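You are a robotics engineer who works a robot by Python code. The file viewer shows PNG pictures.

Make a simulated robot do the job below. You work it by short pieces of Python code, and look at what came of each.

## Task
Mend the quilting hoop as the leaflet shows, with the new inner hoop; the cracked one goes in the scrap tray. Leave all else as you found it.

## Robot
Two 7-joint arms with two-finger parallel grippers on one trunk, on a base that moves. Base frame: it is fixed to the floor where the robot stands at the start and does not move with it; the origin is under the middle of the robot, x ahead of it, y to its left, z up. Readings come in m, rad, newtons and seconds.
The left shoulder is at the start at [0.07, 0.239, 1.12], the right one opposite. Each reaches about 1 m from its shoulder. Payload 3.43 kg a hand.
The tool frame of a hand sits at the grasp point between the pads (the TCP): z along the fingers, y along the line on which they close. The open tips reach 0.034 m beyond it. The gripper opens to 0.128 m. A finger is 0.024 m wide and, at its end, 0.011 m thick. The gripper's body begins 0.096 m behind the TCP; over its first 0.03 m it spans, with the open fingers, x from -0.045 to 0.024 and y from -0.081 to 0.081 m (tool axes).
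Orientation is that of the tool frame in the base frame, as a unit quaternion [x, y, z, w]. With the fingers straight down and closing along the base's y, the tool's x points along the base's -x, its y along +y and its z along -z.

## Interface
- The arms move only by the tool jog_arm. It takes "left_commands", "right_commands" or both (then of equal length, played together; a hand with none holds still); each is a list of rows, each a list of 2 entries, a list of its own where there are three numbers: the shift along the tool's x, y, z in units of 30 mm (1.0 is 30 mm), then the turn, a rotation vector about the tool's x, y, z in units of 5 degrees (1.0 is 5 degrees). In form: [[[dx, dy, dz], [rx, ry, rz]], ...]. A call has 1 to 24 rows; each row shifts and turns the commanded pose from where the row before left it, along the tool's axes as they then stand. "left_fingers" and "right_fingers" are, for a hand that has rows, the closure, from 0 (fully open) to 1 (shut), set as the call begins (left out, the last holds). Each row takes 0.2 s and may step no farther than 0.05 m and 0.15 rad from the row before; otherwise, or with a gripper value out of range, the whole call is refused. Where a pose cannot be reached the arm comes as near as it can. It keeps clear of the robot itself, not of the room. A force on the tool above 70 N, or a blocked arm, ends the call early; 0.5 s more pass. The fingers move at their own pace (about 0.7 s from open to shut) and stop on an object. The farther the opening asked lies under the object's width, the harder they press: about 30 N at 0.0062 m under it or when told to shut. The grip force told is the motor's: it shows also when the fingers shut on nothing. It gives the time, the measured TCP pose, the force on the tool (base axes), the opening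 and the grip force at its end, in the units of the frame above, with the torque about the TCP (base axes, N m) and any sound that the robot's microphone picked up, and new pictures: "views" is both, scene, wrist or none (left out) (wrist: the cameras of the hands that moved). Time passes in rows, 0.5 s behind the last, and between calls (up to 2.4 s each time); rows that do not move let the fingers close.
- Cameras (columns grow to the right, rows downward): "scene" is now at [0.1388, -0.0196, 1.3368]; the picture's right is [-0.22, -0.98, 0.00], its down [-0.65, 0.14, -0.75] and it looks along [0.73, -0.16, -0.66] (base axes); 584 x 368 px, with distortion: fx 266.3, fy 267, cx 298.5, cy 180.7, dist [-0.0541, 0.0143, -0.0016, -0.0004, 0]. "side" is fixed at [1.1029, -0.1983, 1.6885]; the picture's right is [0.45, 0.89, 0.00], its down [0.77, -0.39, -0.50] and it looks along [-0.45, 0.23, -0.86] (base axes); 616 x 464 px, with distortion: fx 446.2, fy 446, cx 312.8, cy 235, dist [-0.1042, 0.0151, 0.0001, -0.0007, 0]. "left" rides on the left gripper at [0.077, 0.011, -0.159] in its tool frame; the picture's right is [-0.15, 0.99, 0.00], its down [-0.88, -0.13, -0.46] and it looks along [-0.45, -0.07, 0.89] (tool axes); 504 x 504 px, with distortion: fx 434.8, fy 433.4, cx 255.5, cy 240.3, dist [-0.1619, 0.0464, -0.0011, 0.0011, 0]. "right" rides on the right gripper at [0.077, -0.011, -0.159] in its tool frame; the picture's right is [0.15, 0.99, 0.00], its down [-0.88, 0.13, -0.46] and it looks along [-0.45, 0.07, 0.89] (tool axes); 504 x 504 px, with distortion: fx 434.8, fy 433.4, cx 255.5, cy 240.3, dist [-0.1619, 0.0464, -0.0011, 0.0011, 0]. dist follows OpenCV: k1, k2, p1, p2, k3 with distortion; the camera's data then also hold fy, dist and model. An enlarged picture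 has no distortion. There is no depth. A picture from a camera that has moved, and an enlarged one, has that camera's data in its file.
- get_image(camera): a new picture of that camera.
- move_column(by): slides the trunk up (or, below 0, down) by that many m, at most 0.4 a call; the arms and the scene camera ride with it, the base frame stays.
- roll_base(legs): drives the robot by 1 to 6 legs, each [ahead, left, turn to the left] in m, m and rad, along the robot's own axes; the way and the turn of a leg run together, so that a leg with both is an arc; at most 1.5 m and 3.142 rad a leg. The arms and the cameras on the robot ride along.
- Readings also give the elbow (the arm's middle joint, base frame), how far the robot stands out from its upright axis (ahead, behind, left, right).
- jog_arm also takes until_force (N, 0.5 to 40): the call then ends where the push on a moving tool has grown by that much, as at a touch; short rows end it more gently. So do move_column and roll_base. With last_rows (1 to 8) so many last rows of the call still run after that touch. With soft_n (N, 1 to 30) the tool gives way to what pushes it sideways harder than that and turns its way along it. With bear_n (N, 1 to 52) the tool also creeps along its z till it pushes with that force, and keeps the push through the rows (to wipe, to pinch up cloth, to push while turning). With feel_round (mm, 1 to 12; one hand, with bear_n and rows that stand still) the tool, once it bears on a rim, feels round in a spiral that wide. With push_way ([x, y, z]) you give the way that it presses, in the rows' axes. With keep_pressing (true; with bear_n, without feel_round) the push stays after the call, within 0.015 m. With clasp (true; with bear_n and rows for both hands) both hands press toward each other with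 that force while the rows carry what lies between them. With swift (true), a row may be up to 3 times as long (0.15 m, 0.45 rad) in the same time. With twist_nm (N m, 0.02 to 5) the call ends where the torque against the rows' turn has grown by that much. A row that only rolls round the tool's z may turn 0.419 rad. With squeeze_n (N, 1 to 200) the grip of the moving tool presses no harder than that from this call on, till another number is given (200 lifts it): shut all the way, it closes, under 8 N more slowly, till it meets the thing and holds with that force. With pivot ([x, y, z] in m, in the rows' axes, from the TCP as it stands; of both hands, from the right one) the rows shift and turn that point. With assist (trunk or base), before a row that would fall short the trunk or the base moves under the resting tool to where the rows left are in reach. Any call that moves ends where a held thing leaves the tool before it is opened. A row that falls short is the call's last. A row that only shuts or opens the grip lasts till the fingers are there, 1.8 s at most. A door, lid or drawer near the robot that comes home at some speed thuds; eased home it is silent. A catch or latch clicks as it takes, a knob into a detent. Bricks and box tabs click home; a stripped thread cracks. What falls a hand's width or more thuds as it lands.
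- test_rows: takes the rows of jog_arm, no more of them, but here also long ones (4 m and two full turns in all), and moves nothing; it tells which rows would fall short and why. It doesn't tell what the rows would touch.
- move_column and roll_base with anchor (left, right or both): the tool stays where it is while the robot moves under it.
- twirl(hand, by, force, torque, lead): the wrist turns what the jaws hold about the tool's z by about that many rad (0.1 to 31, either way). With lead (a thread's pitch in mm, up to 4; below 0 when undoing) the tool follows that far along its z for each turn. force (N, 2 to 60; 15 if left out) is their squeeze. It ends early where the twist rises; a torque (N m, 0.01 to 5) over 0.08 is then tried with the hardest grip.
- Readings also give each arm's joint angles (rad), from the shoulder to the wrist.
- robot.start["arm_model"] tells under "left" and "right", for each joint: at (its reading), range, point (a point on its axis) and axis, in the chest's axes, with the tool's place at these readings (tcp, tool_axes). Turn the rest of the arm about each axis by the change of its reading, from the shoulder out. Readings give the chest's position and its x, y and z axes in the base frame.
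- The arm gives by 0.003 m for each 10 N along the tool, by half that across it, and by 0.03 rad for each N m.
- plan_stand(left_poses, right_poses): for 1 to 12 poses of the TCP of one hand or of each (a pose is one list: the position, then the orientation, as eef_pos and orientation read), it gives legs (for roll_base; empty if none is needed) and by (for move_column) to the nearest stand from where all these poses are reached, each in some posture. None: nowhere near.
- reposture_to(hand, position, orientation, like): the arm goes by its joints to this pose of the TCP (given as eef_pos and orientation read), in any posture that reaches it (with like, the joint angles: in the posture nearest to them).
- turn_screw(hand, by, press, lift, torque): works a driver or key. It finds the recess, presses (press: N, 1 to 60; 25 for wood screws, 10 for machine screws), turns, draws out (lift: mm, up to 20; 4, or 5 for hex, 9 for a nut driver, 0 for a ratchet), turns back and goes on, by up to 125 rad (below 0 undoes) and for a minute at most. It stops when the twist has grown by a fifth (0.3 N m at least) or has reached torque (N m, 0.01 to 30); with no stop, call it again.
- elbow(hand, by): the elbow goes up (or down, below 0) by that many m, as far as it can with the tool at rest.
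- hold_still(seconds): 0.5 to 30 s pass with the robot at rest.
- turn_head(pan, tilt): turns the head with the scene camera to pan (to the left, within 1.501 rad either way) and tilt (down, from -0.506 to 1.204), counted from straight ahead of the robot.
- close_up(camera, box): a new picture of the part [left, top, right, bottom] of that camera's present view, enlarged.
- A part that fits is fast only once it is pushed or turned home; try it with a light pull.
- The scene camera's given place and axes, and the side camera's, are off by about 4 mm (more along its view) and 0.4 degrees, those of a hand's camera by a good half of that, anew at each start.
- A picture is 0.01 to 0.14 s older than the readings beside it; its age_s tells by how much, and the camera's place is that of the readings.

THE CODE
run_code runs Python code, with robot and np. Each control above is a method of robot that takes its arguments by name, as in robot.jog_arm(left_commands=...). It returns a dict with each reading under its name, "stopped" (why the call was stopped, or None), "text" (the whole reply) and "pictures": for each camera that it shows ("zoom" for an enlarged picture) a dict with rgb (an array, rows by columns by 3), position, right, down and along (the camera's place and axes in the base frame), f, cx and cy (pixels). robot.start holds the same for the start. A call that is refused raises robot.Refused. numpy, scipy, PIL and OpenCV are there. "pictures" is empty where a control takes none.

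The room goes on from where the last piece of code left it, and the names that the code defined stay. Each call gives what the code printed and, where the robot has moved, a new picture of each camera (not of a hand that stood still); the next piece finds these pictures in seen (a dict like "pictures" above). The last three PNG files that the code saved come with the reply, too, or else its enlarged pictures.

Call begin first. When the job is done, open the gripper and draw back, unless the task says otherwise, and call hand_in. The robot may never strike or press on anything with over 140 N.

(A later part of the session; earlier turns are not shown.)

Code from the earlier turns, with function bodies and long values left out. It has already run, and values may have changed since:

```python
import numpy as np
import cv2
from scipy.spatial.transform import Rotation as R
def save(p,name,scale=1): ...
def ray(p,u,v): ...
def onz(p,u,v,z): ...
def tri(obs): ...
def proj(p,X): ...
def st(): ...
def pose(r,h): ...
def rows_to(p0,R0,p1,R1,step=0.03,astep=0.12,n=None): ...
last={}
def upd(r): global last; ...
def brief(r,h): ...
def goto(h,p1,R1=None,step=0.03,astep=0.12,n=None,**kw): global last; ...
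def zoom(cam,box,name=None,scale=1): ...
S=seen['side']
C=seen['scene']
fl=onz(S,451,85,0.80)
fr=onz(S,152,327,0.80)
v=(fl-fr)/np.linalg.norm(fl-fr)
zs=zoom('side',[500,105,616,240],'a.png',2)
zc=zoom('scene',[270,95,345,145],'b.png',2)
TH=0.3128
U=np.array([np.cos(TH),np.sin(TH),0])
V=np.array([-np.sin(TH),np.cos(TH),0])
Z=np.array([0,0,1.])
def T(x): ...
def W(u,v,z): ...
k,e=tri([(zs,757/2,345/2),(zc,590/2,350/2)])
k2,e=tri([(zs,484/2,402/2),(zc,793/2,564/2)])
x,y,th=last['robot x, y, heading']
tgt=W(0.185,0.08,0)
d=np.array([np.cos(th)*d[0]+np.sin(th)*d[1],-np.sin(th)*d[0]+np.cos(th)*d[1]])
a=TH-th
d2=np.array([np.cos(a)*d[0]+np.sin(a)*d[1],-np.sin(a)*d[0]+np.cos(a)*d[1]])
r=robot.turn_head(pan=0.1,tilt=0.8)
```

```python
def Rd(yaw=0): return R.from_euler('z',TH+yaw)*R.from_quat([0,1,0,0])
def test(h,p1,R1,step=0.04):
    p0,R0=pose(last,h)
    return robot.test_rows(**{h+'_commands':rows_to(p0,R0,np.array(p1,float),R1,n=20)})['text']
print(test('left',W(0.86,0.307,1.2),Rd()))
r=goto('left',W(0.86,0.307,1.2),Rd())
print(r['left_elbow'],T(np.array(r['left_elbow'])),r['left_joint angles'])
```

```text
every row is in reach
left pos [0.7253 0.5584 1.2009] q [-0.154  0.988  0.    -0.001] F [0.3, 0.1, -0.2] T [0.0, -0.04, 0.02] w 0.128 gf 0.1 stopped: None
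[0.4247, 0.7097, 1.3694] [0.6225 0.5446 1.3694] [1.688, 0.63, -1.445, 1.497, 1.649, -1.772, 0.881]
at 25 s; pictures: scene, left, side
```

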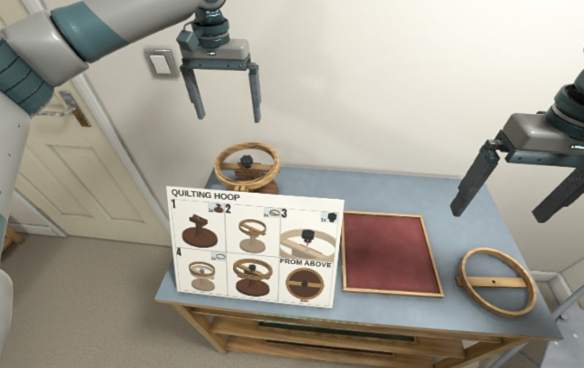

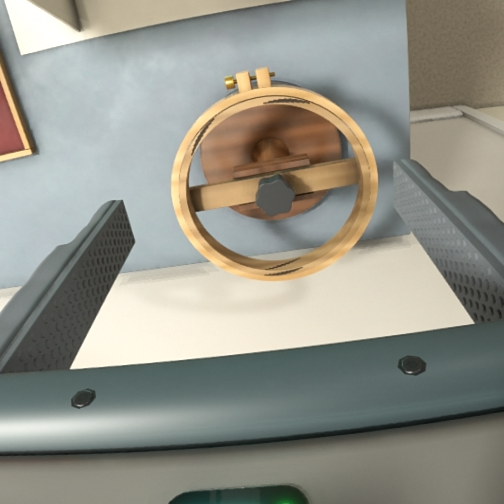

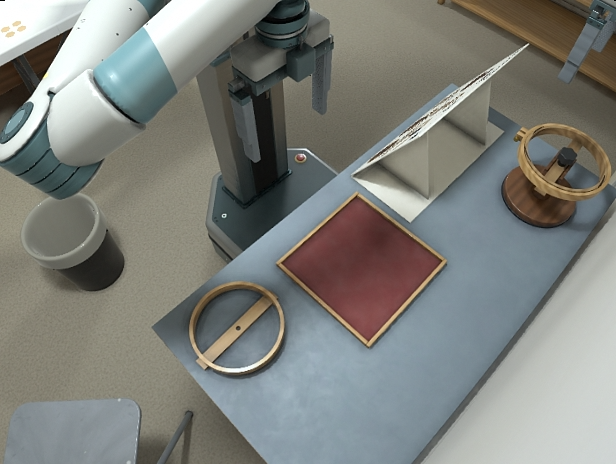

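```python
views={}
def zoom_at(cam,X,half,name=None,scale=1,pic=None):
    if pic is None: pic=robot.get_image(camera=cam)['pictures'][cam]
    uv=proj(pic,X)[0]; H,Wd=pic['rgb'].shape[:2]
    box=[max(0,uv[0]-half),max(0,uv[1]-half),min(Wd,uv[0]+half),min(H,uv[1]+half)]
    return zoom(cam,box,name,scale)
def ortho(p,c,half,z,res=0.0002):
    # top-down picture: up = +u, left = +v
    n=int(2*half/res); g=(np.arange(n)-(n-1)/2)*res
    uu=c[0]-g[:,None]+0*g[None,:]; vv=c[1]-g[None,:]+0*g[:,None]
    X=uu[...,None]*U+vv[...,None]*V+z*Z
    Xc=X.reshape(-1,3)-np.array(p['position'])
    x=Xc@np.array(p['right']);y=Xc@np.array(p['down']);w=Xc@np.array(p['along'])
    x/=w;y/=w
    d=np.array(p.get('dist',np.zeros(5)));r2=x*x+y*y;k=1+d[0]*r2+d[1]*r2*r2
    xd=x*k+2*d[2]*x*y+d[3]*(r2+2*x*x);yd=y*k+d[2]*(r2+2*y*y)+2*d[3]*x*y
    mx=(xd*p['f']+p['cx']).reshape(n,n).astype(np.float32);my=(yd*p.get('fy',p['f'])+p['cy']).reshape(n,n).astype(np.float32)
    return cv2.remap(p['rgb'],mx,my,cv2.INTER_CUBIC)
def grid(im,c,half,res,step=0.01):
    im=im.copy();n=im.shape[0]
    for t in np.arange(np.ceil((c[0]-half)/step),np.floor((c[0]+half)/step)+1)*step:
        r_=int(round((n-1)/2-(t-c[0])/res));cv2.line(im,(0,r_),(12,r_),(0,255,0),1);cv2.putText(im,'%.3f'%t,(14,r_+4),0,0.4,(0,255,0),1)
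    for t in np.arange(np.ceil((c[1]-half)/step),np.floor((c[1]+half)/step)+1)*step:
        r_=int(round((n-1)/2-(t-c[1])/res));cv2.line(im,(r_,0),(r_,12),(0,255,0),1);cv2.putText(im,'%.3f'%t,(r_-18,24),0,0.35,(0,255,0),1)
    return im
K0=W(0.94,0.307,0.965)
views['A']=zoom_at('left',K0,125,'a.png',2); views['A']['tool']=pose(last,'left')
r=goto('left',W(0.86,0.307,1.11),Rd())
views['B']=zoom_at('left',K0,180,'b.png',2); views['B']['tool']=pose(last,'left')
zoom_at('left',W(0.835,0.30,0.96),50,'c.png',2);
```

```text
left pos [0.7248 0.5572 1.11  ] q [-0.159  0.987  0.002  0.002] F [0.4, -0.6, 0.7] T [-0.02, 0.01, -0.01] w 0.128 gf 0.1 stopped: None
at 26 s; pictures: scene, left, side, a.png, b.png, c.png
```

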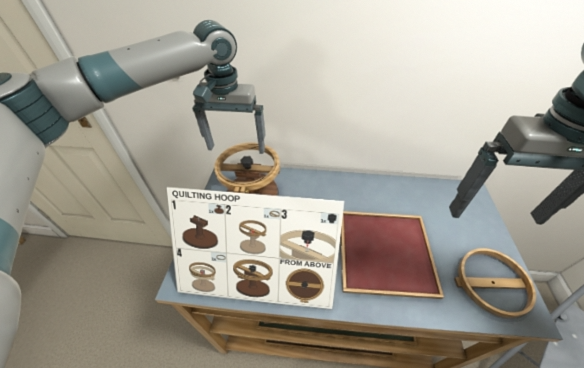

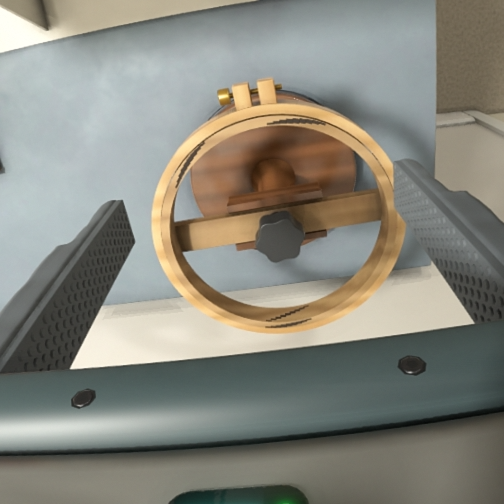

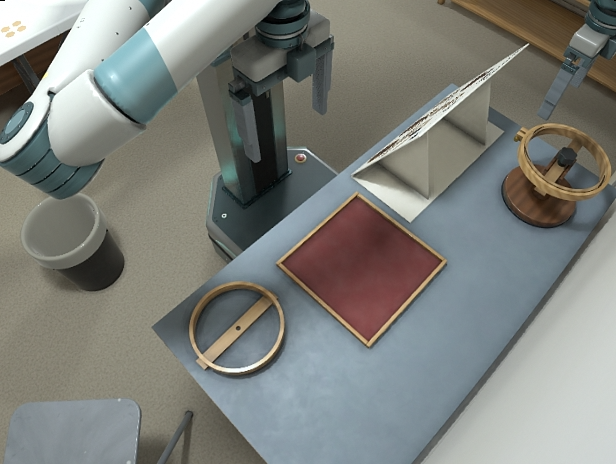

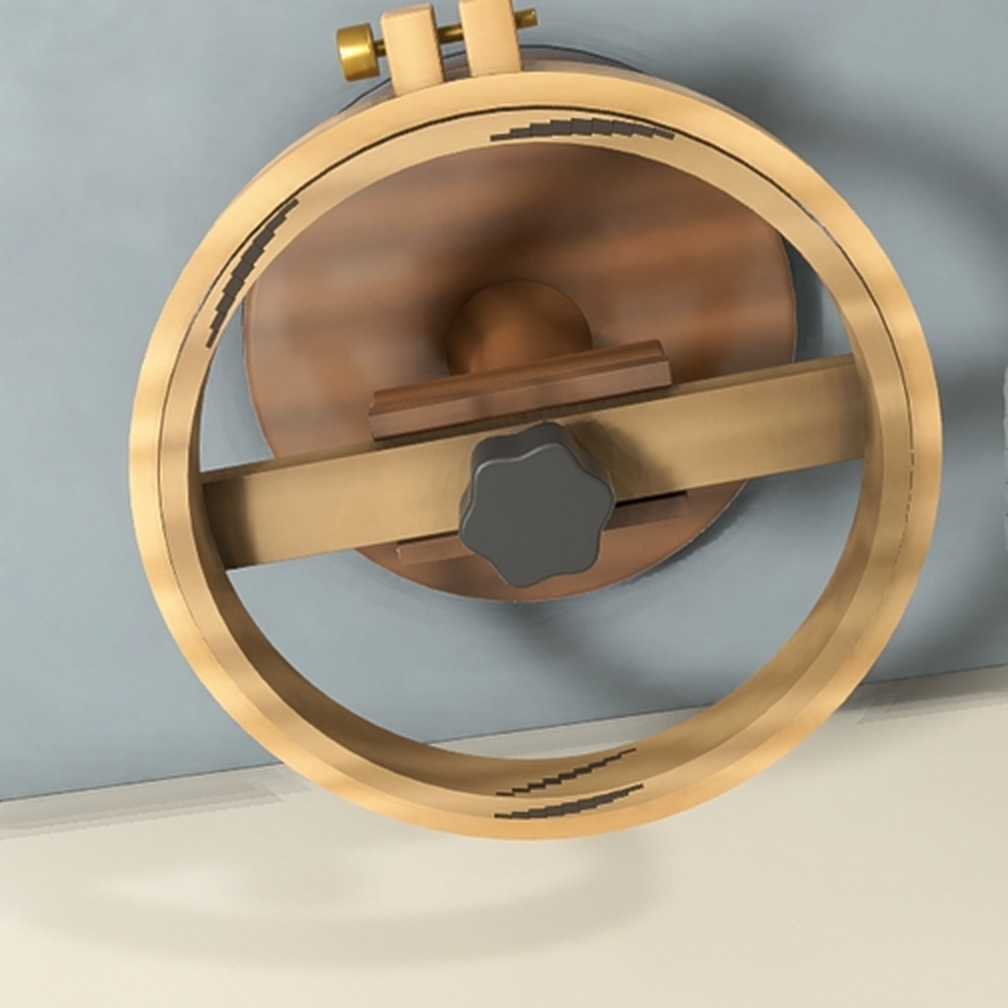

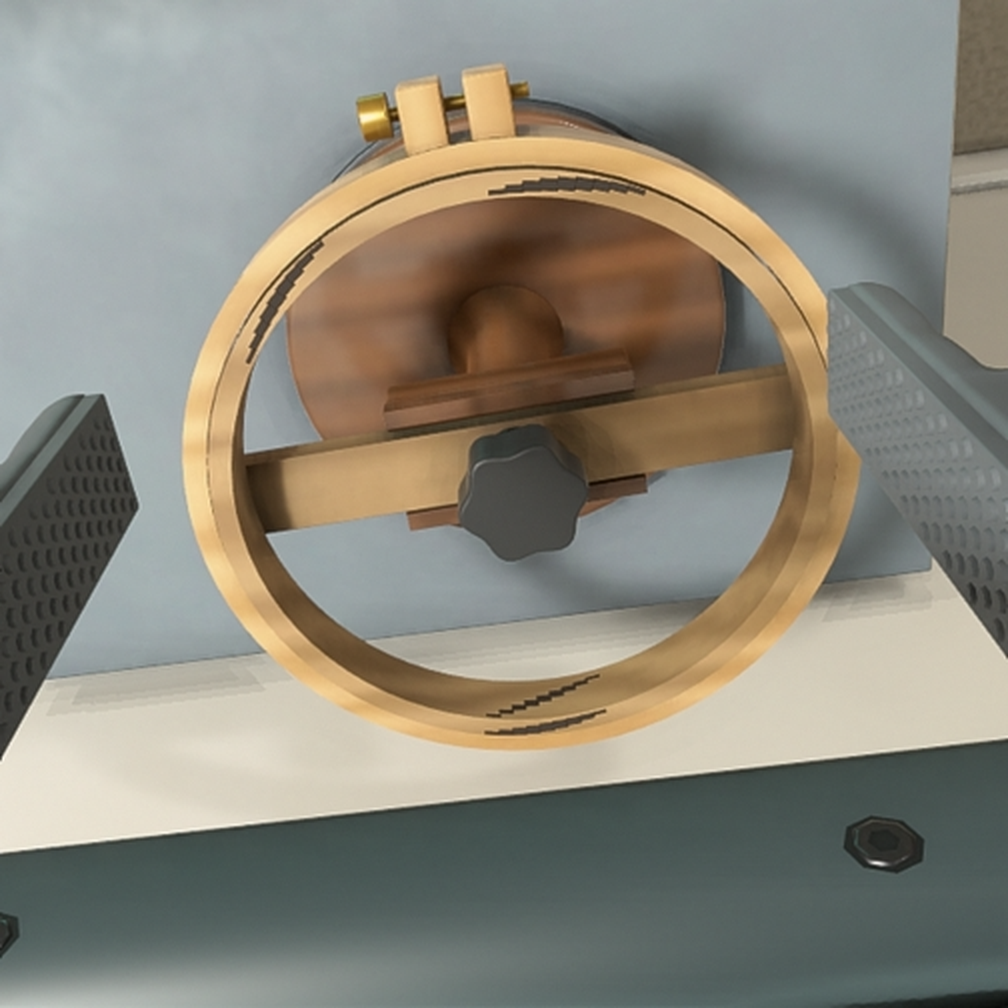

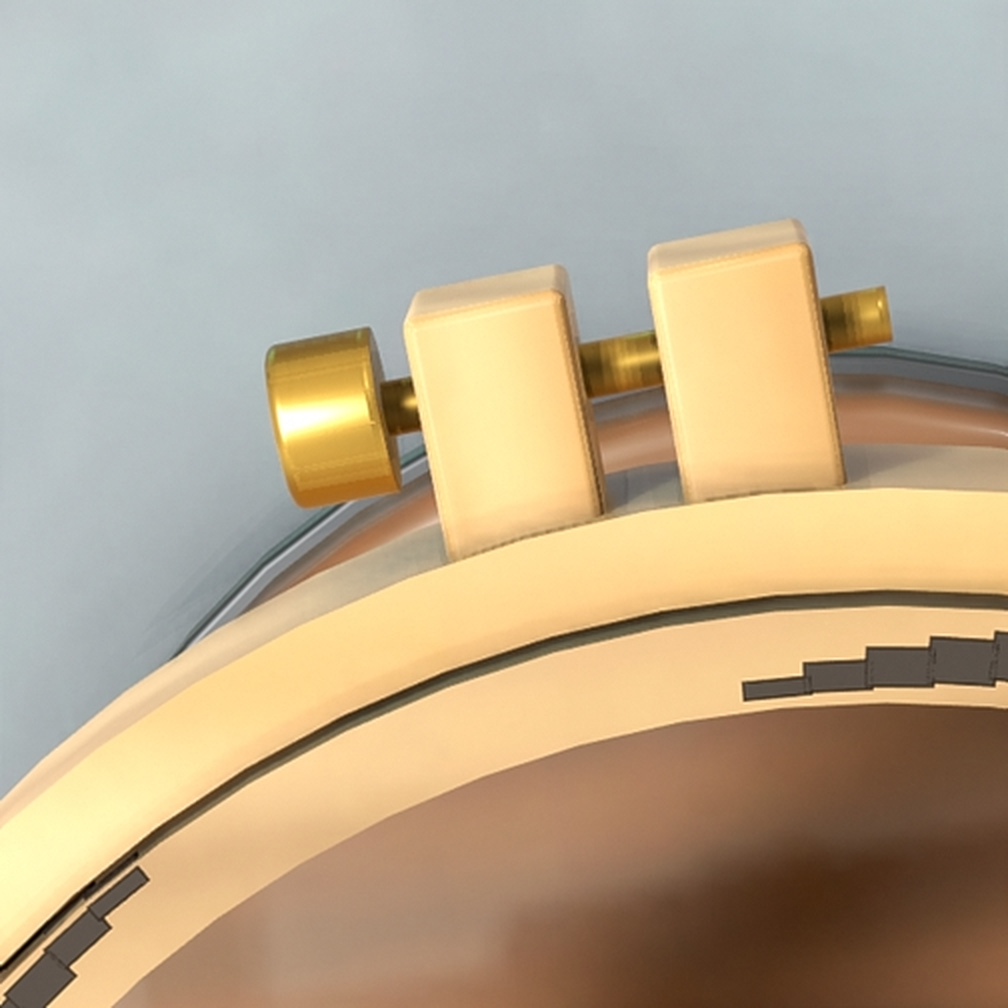

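```python
upd(st()); brief(last,'left')
views['B']=zoom_at('left',K0,180); views['B']['tool']=pose(last,'left')
r=goto('left',W(0.94,0.24,1.14),Rd(np.pi/2)); upd(st()); brief(last,'left'); print(last['left_joint angles'])
views['C']=zoom_at('left',K0,170,'a.png',2); views['C']['tool']=pose(last,'left')
r=goto('left',W(0.90,0.31,1.14),Rd(0)); 
r=goto('left',W(0.94,0.375,1.14),Rd(-np.pi/2)); upd(st()); brief(last,'left'); print(last['left_joint angles'])
views['D']=zoom_at('left',K0,170,'b.png',2); views['D']['tool']=pose(last,'left')
save(views['B'],'c.png',2)
```

```text
left pos [0.7245 0.5575 1.1102] q [-0.159  0.987  0.002  0.002] F [-0.2, -0.4, 0.1] T [0.0, 0.02, 0.0] w 0.128 gf 0.1 stopped: None
left pos [0.82   0.5156 1.1385] q [ 0.81  -0.587  0.     0.   ] F [-0.2, -0.4, 0.2] T [0.0, 0.0, 0.03] w 0.128 gf 0.0 stopped: None
left pos [0.8205 0.5153 1.1383] q [ 0.809 -0.587  0.001  0.   ] F [0.1, 0.5, 0.6] T [0.01, 0.01, 0.01] w 0.128 gf 0.0 stopped: None
[1.567, 0.384, -1.417, 1.145, 1.503, -1.703, 2.332]
left pos [0.7606 0.574  1.138 ] q [-0.152  0.988 -0.002 -0.001] F [1.7, -0.1, 0.4] T [0.02, 0.02, 0.02] w 0.128 gf 0.1 stopped: None
left pos [0.7802 0.6462 1.1409] q [ 0.586  0.81  -0.002  0.001] F [-0.2, 0.2, -0.1] T [-0.01, 0.04, 0.0] w 0.128 gf 0.0 stopped: None
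left pos [0.7802 0.6459 1.141 ] q [ 0.586  0.811 -0.001  0.001] F [0.5, -0.2, 0.3] T [-0.02, -0.01, 0.02] w 0.128 gf 0.1 stopped: None
[1.559, 0.581, -1.386, 1.145, 1.487, -1.724, -1.005]
at 38 s; pictures: scene, left, side, a.png, b.png, c.png
```

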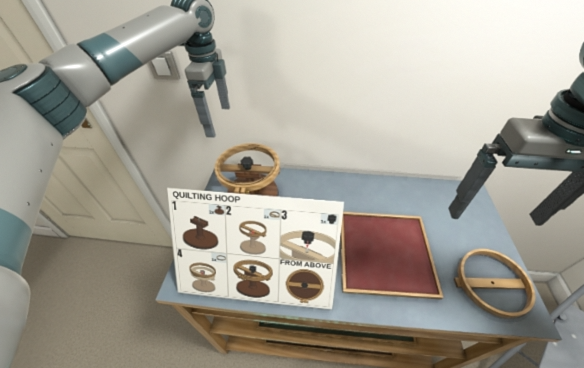

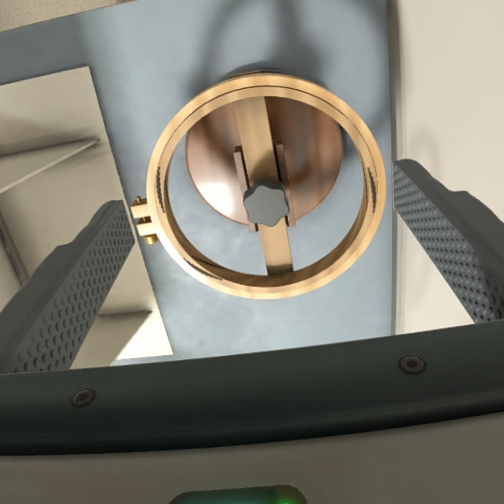

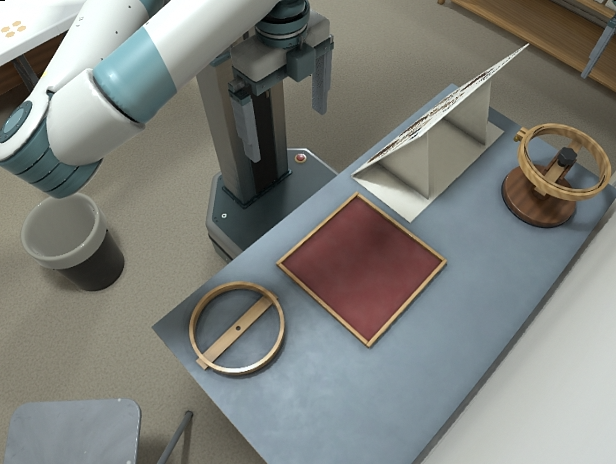

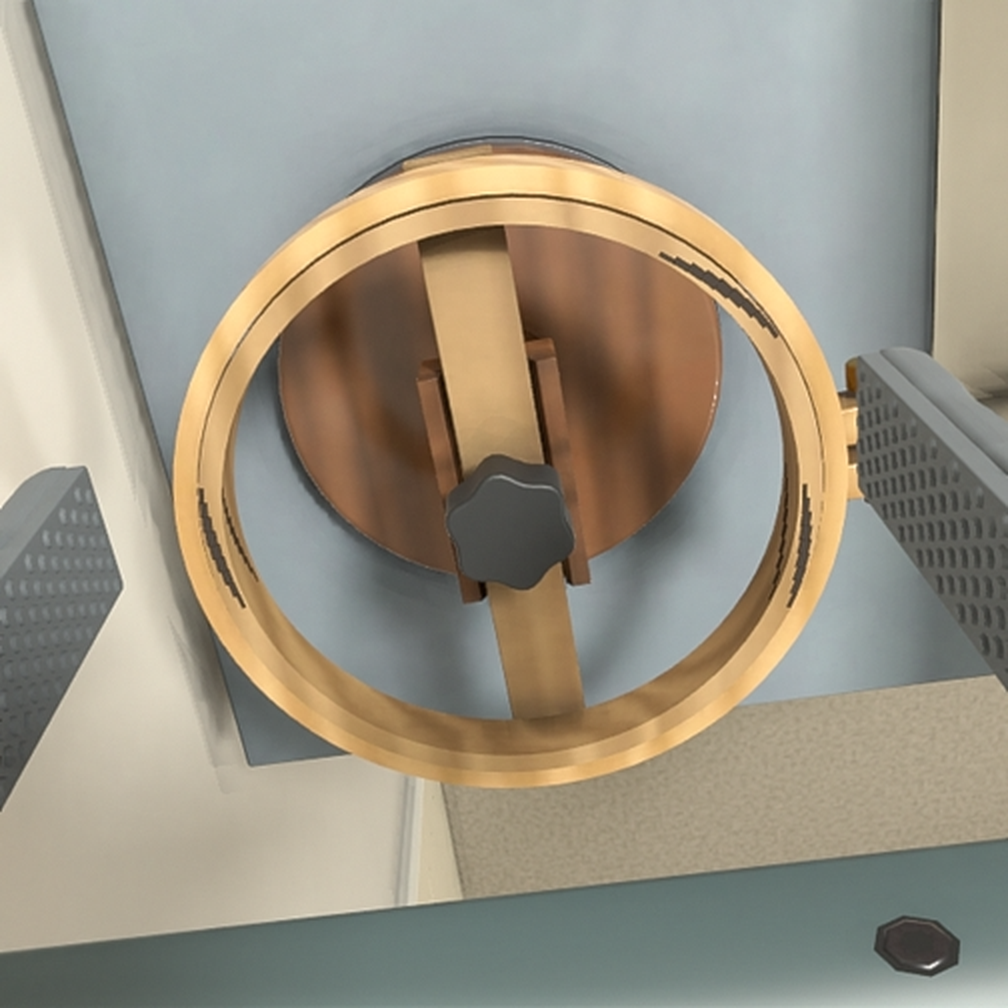

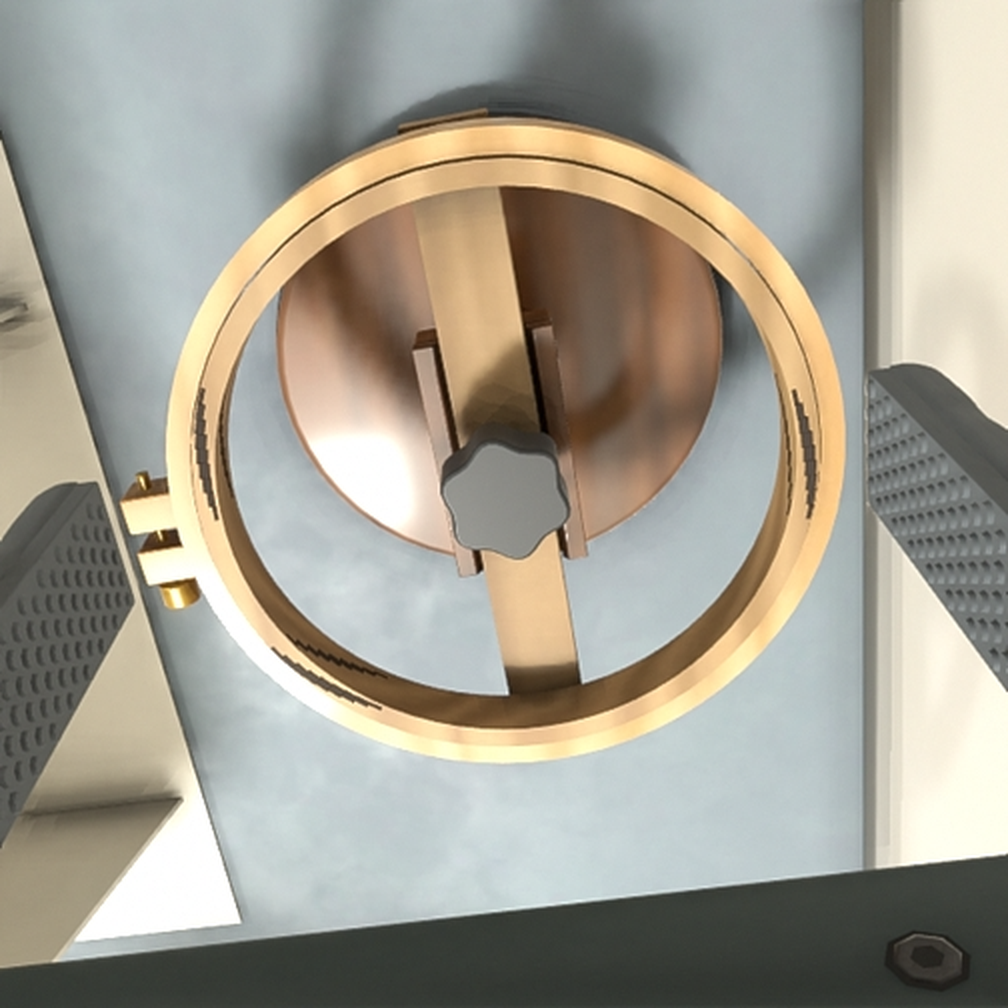

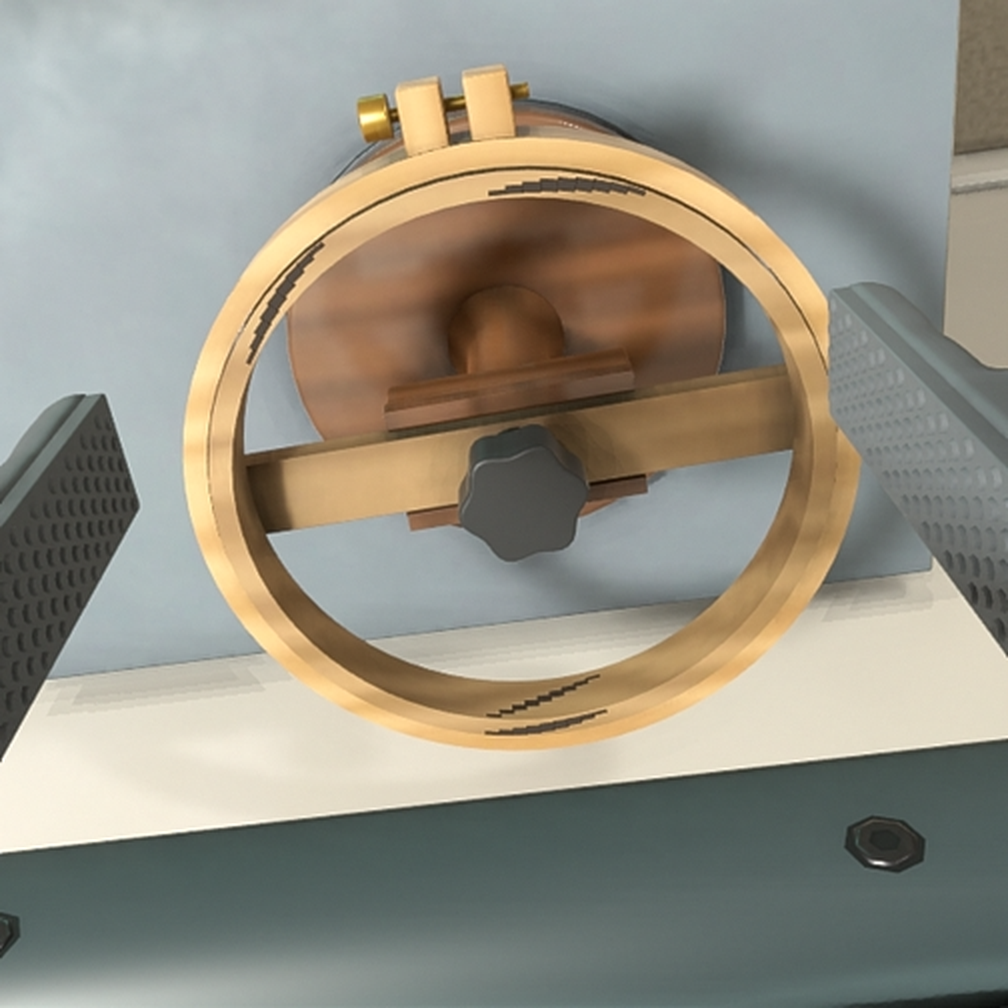

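```python
from scipy.optimize import least_squares
obs={'A':[(491,138),(675,135),(298,200),(208,348),(495,816),(643,786),(537,515)],
'B':[(489,193),(645,192),(323,243),(249,363),(486,733),(607,711),(523,502)],
'C':[(807,483),(790,607),(776,337),(660,255),(201,488),(243,607),(510,532)],
'D':[(217,520),(203,388),(273,648),(381,709),(809,518),(795,390),(506,502)]}
def px(uv,s=2): return ((uv[0]+0.5)/s-0.5,(uv[1]+0.5)/s-0.5)
for i in range(7):
    x,e=tri([(views[k],*px(obs[k][i])) for k in obs]); print(T(x),np.array(e)*1000)
def corr(p,c):
    Rt=p['tool'][1]; q=dict(p)
    q['position']=np.array(p['position'])+Rt.apply(c[:3])
    dR=Rt*R.from_rotvec(c[3:6])*Rt.inv()
    for k in('right','down','along'): q[k]=dR.apply(np.array(p[k]))
    return q
X0=np.array([tri([(views[k],*px(obs[k][i])) for k in obs])[0] for i in range(7)])
def res(x):
    c=x[:6];X=x[6:].reshape(-1,3);o=[]
    for k in obs:
        o.append(((proj(corr(views[k],c),X)-np.array([px(a) for a in obs[k]]))/0.7).ravel())
    o.append(c[:3]/0.0015);o.append(c[3:]/0.003)
    return np.concatenate(o)
s=least_squares(res,np.r_[np.zeros(6),X0.ravel()],x_scale=0.001)
cal={'left':s.x[:6],'right':np.zeros(6)}
print(s.x[:6],np.sqrt(np.mean(s.fun**2)))
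for X in s.x[6:].reshape(-1,3): print(T(X))
print(np.sqrt(np.diag(np.linalg.inv(s.jac.T@s.jac)))[:9])
```

```text
[0.8504 0.315  0.9583] [1.908  0.4959 2.7661 2.571 ]
[0.8562 0.3567 0.9584] [1.9909 0.4973 2.3714 2.7213]
[0.8577 0.2684 0.958 ] [1.9154 0.6654 2.2274 2.5676]
[0.8888 0.2405 0.9584] [1.635  0.6905 2.2006 2.1421]
[1.0311 0.2906 0.9581] [1.9218 0.4385 2.1224 2.1009]
[1.0276 0.3323 0.9584] [1.9493 0.4861 1.9744 2.2245]
[0.9398 0.3135 0.9685] [2.1331 0.919  1.787  2.5125]
[ 0.0012  0.0016  0.0001  0.0101  0.0037 -0.0002] 0.8529856081680195
[0.849  0.314  0.9525]
[0.8548 0.3563 0.9523]
[0.8564 0.2667 0.9524]
[0.888  0.2383 0.9531]
[1.0324 0.2893 0.9522]
[1.0288 0.3316 0.9522]
[0.9397 0.3126 0.9628]
[0.0011 0.0007 0.0015 0.0016 0.0016 0.0029 0.0005 0.0003 0.0024]
at 38 s; pictures: none, as the robot has not moved
```

```python
c=(0.93,0.312)
for k,n in (('B','a.png'),('D','b.png')):
    save(grid(ortho(corr(views[k],cal['left']),c,0.125,0.9525,0.00025),c,0.125,0.00025),n)
c=(0.94,0.3125)
ims=[grid(ortho(corr(views[k],cal['left']),c,0.03,0.9628,0.000125),c,0.03,0.000125) for k in 'ABCD']
save(np.vstack([np.hstack(ims[:2]),np.hstack(ims[2:])]),'c.png')
```

```text
at 38 s; pictures: a.png, b.png, c.png
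```

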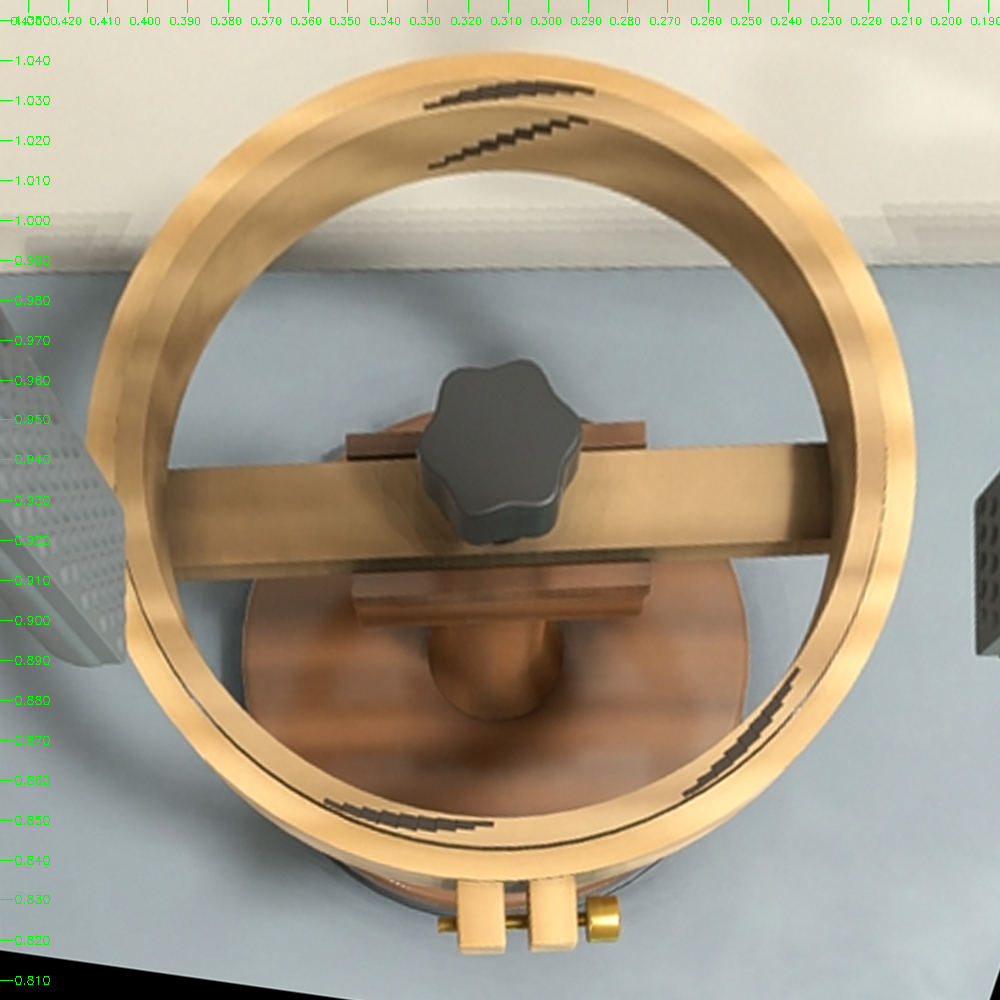

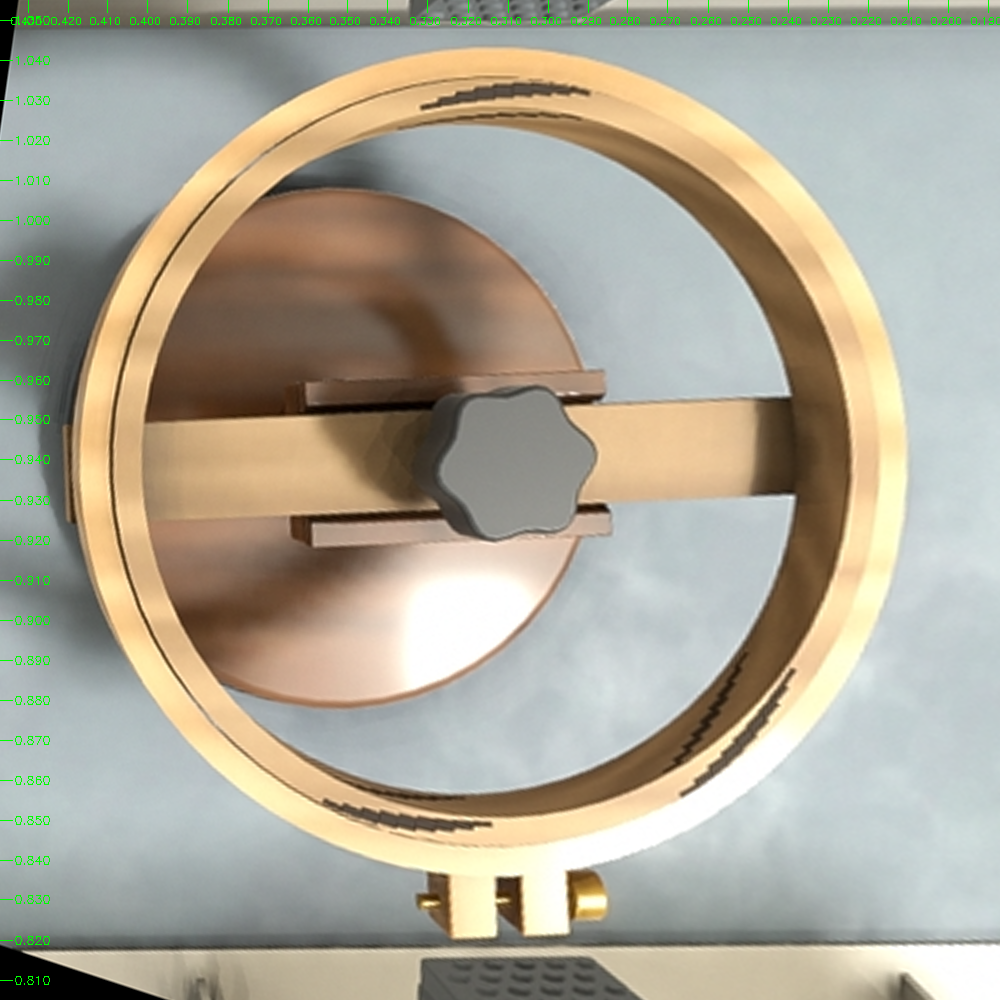

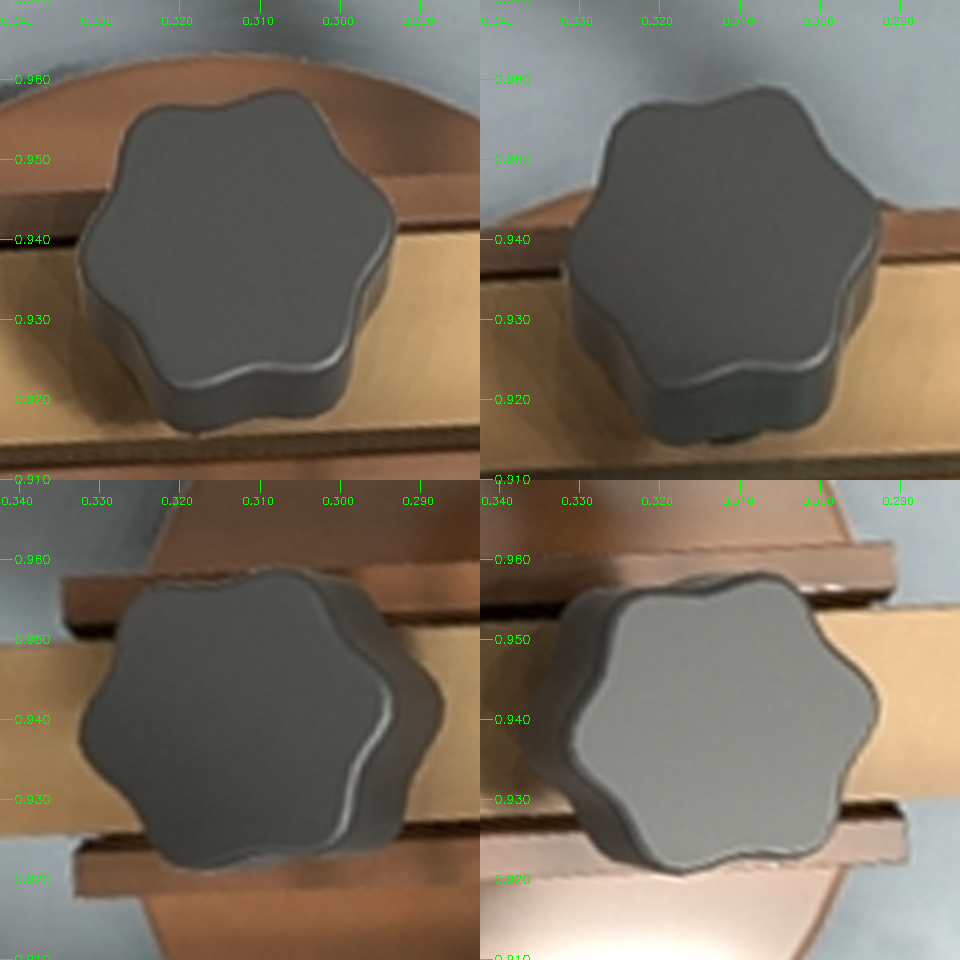

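```python
r=goto('left',W(0.72,0.52,1.22),Rd(0))
r=robot.roll_base(legs=[[0.008,0.15,0.004]]); upd(r)
x,y,th=r['robot x, y, heading']; print(T(np.array([x,y,0])),th,r['stopped'])
print(T(pose(r,'right')[0]),T(pose(r,'left')[0]))
for tg,yaw in (((0.86,0.307,1.14),0),((0.824,0.308,0.967),0),((0.824,0.308,0.967),np.pi-0.01),((0.824,0.308,0.967),-np.pi+0.01),((0.94,0.26,0.95),0),((0.845,-0.42,0.83),0)):
    print(tg,yaw,test('right',W(*tg),Rd(yaw)))
print(r['right_joint angles'])
```

```text
left pos [0.5261 0.718  1.2208] q [-0.153  0.988  0.001 -0.002] F [-0.9, 0.4, -0.4] T [0.01, 0.0, 0.04] w 0.128 gf 0.1 stopped: None
[0.1957 0.2254 0.    ] 0.321 None
[ 0.629  -0.0649  1.2088] [0.7258 0.6748 1.2209]
(0.86, 0.307, 1.14) 0 every row is in reach
(0.824, 0.308, 0.967) 0 every row is in reach
(0.824, 0.308, 0.967) 3.1315926535897933 right hand would fall short: row 9, 10, 11, 12, 13, 14, 15, 16, 17, 18, 19, 20 (row 9: joint 7 at its end (1 is at the shoulder); short by 0.013 m and 0.087 rad; another posture of the arm reaches the last pose; with assist the robot looks for a place from which the rows are in reach)
(0.824, 0.308, 0.967) -3.1315926535897933 every row is in reach
(0.94, 0.26, 0.95) 0 every row is in reach
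(0.845, -0.42, 0.83) 0 right hand would fall short: row 17, 18, 19, 20 (row 17: joint 7 at its end (1 is at the shoulder); short by 0.006 m and 0.0 rad; another posture of the arm reaches the last pose; with assist the robot looks for a place from which the rows are in reach)
[1.382, 0.979, -0.915, 2.3, -1.304, 2.009, -1.796]
at 43 s; pictures: scene, right, left, side
```

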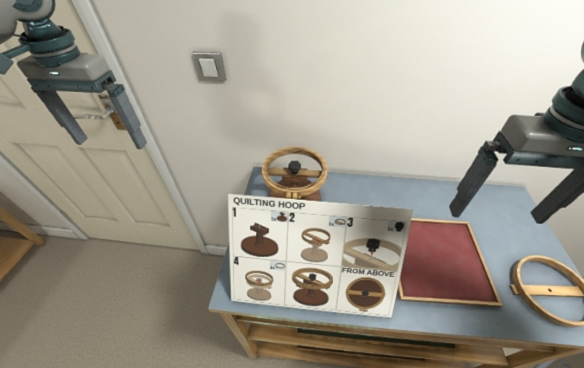

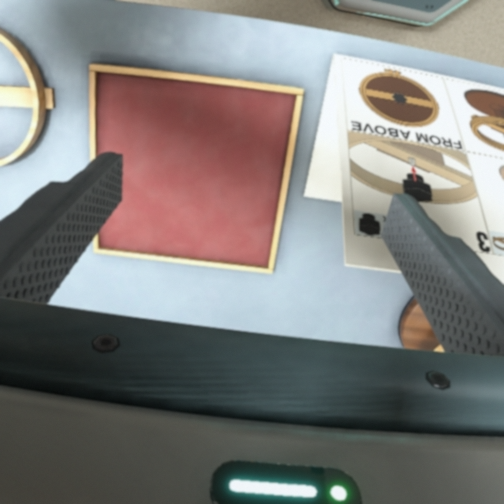

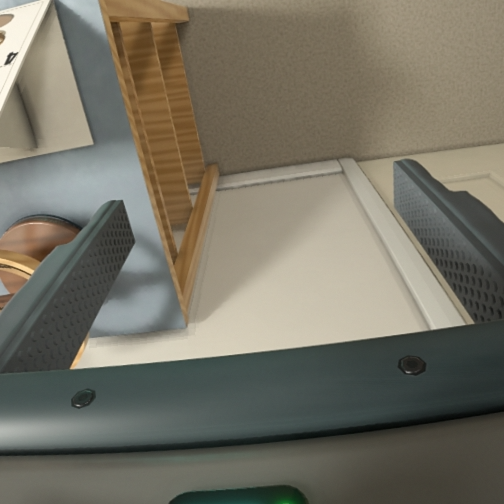

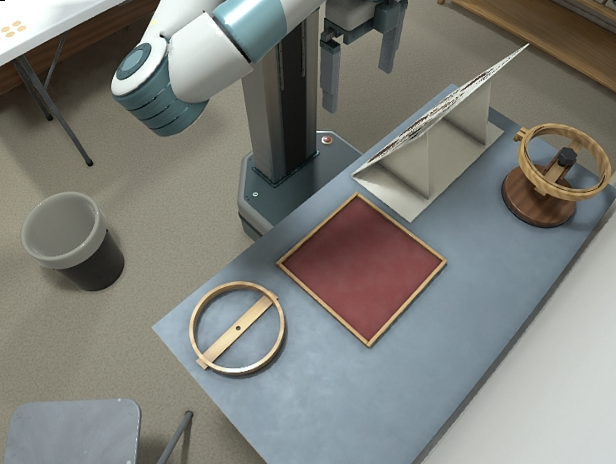

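```python
def view(h,key,X,half,name=None,scale=2):
    upd(st())
    p=zoom_at(h,X,half,name,scale); p['tool']=pose(last,h); p['hand']=h; views[key]=p
    return p
K0=W(0.94,0.3127,0.9525)
r=goto('right',W(0.80,0.10,1.2),Rd(0))
r=goto('right',W(0.86,0.31,1.15),Rd(0)); view('right','E',K0,170,'a.png'); print(last['right_joint angles'],T(np.array(last['right_elbow'])))
r=goto('right',W(0.88,0.33,1.13),Rd(-np.pi/2)); view('right','F',K0,200,'b.png'); print(last['right_joint angles'])
r=goto('right',W(0.92,0.28,1.13),Rd(-np.pi+0.02)); view('right','G',K0,200,'c.png'); print(last['right_joint angles'])
```

```text
right pos [0.7309 0.3411 1.2019] q [-0.157  0.988 -0.001  0.   ] F [0.0, 0.1, -0.2] T [-0.02, -0.01, 0.0] w 0.128 gf 0.0 stopped: None
right pos [0.7231 0.5593 1.1493] q [-0.154  0.988  0.    -0.003] F [0.6, 0.5, -0.3] T [0.0, 0.02, -0.01] w 0.128 gf 0.0 stopped: None
[1.634, 0.028, -1.487, 1.199, -1.543, 1.665, -1.958] [0.6996 0.01   1.356 ]
right pos [0.7342 0.5854 1.1301] q [ 0.587  0.81  -0.001  0.001] F [-0.4, 0.0, -0.7] T [-0.01, -0.03, -0.01] w 0.128 gf 0.1 stopped: None
[1.618, -0.047, -1.52, 1.054, -1.557, 1.634, -0.471]
right pos [0.7887 0.5481 1.1296] q [ 0.987  0.162 -0.002  0.   ] F [0.1, 0.1, 0.3] T [0.0, 0.02, 0.0] w 0.128 gf 0.1 stopped: None
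[1.623, 0.003, -1.531, 0.955, -1.55, 1.63, 0.942]
at 56 s; pictures: scene, right, side, a.png, b.png, c.png
```

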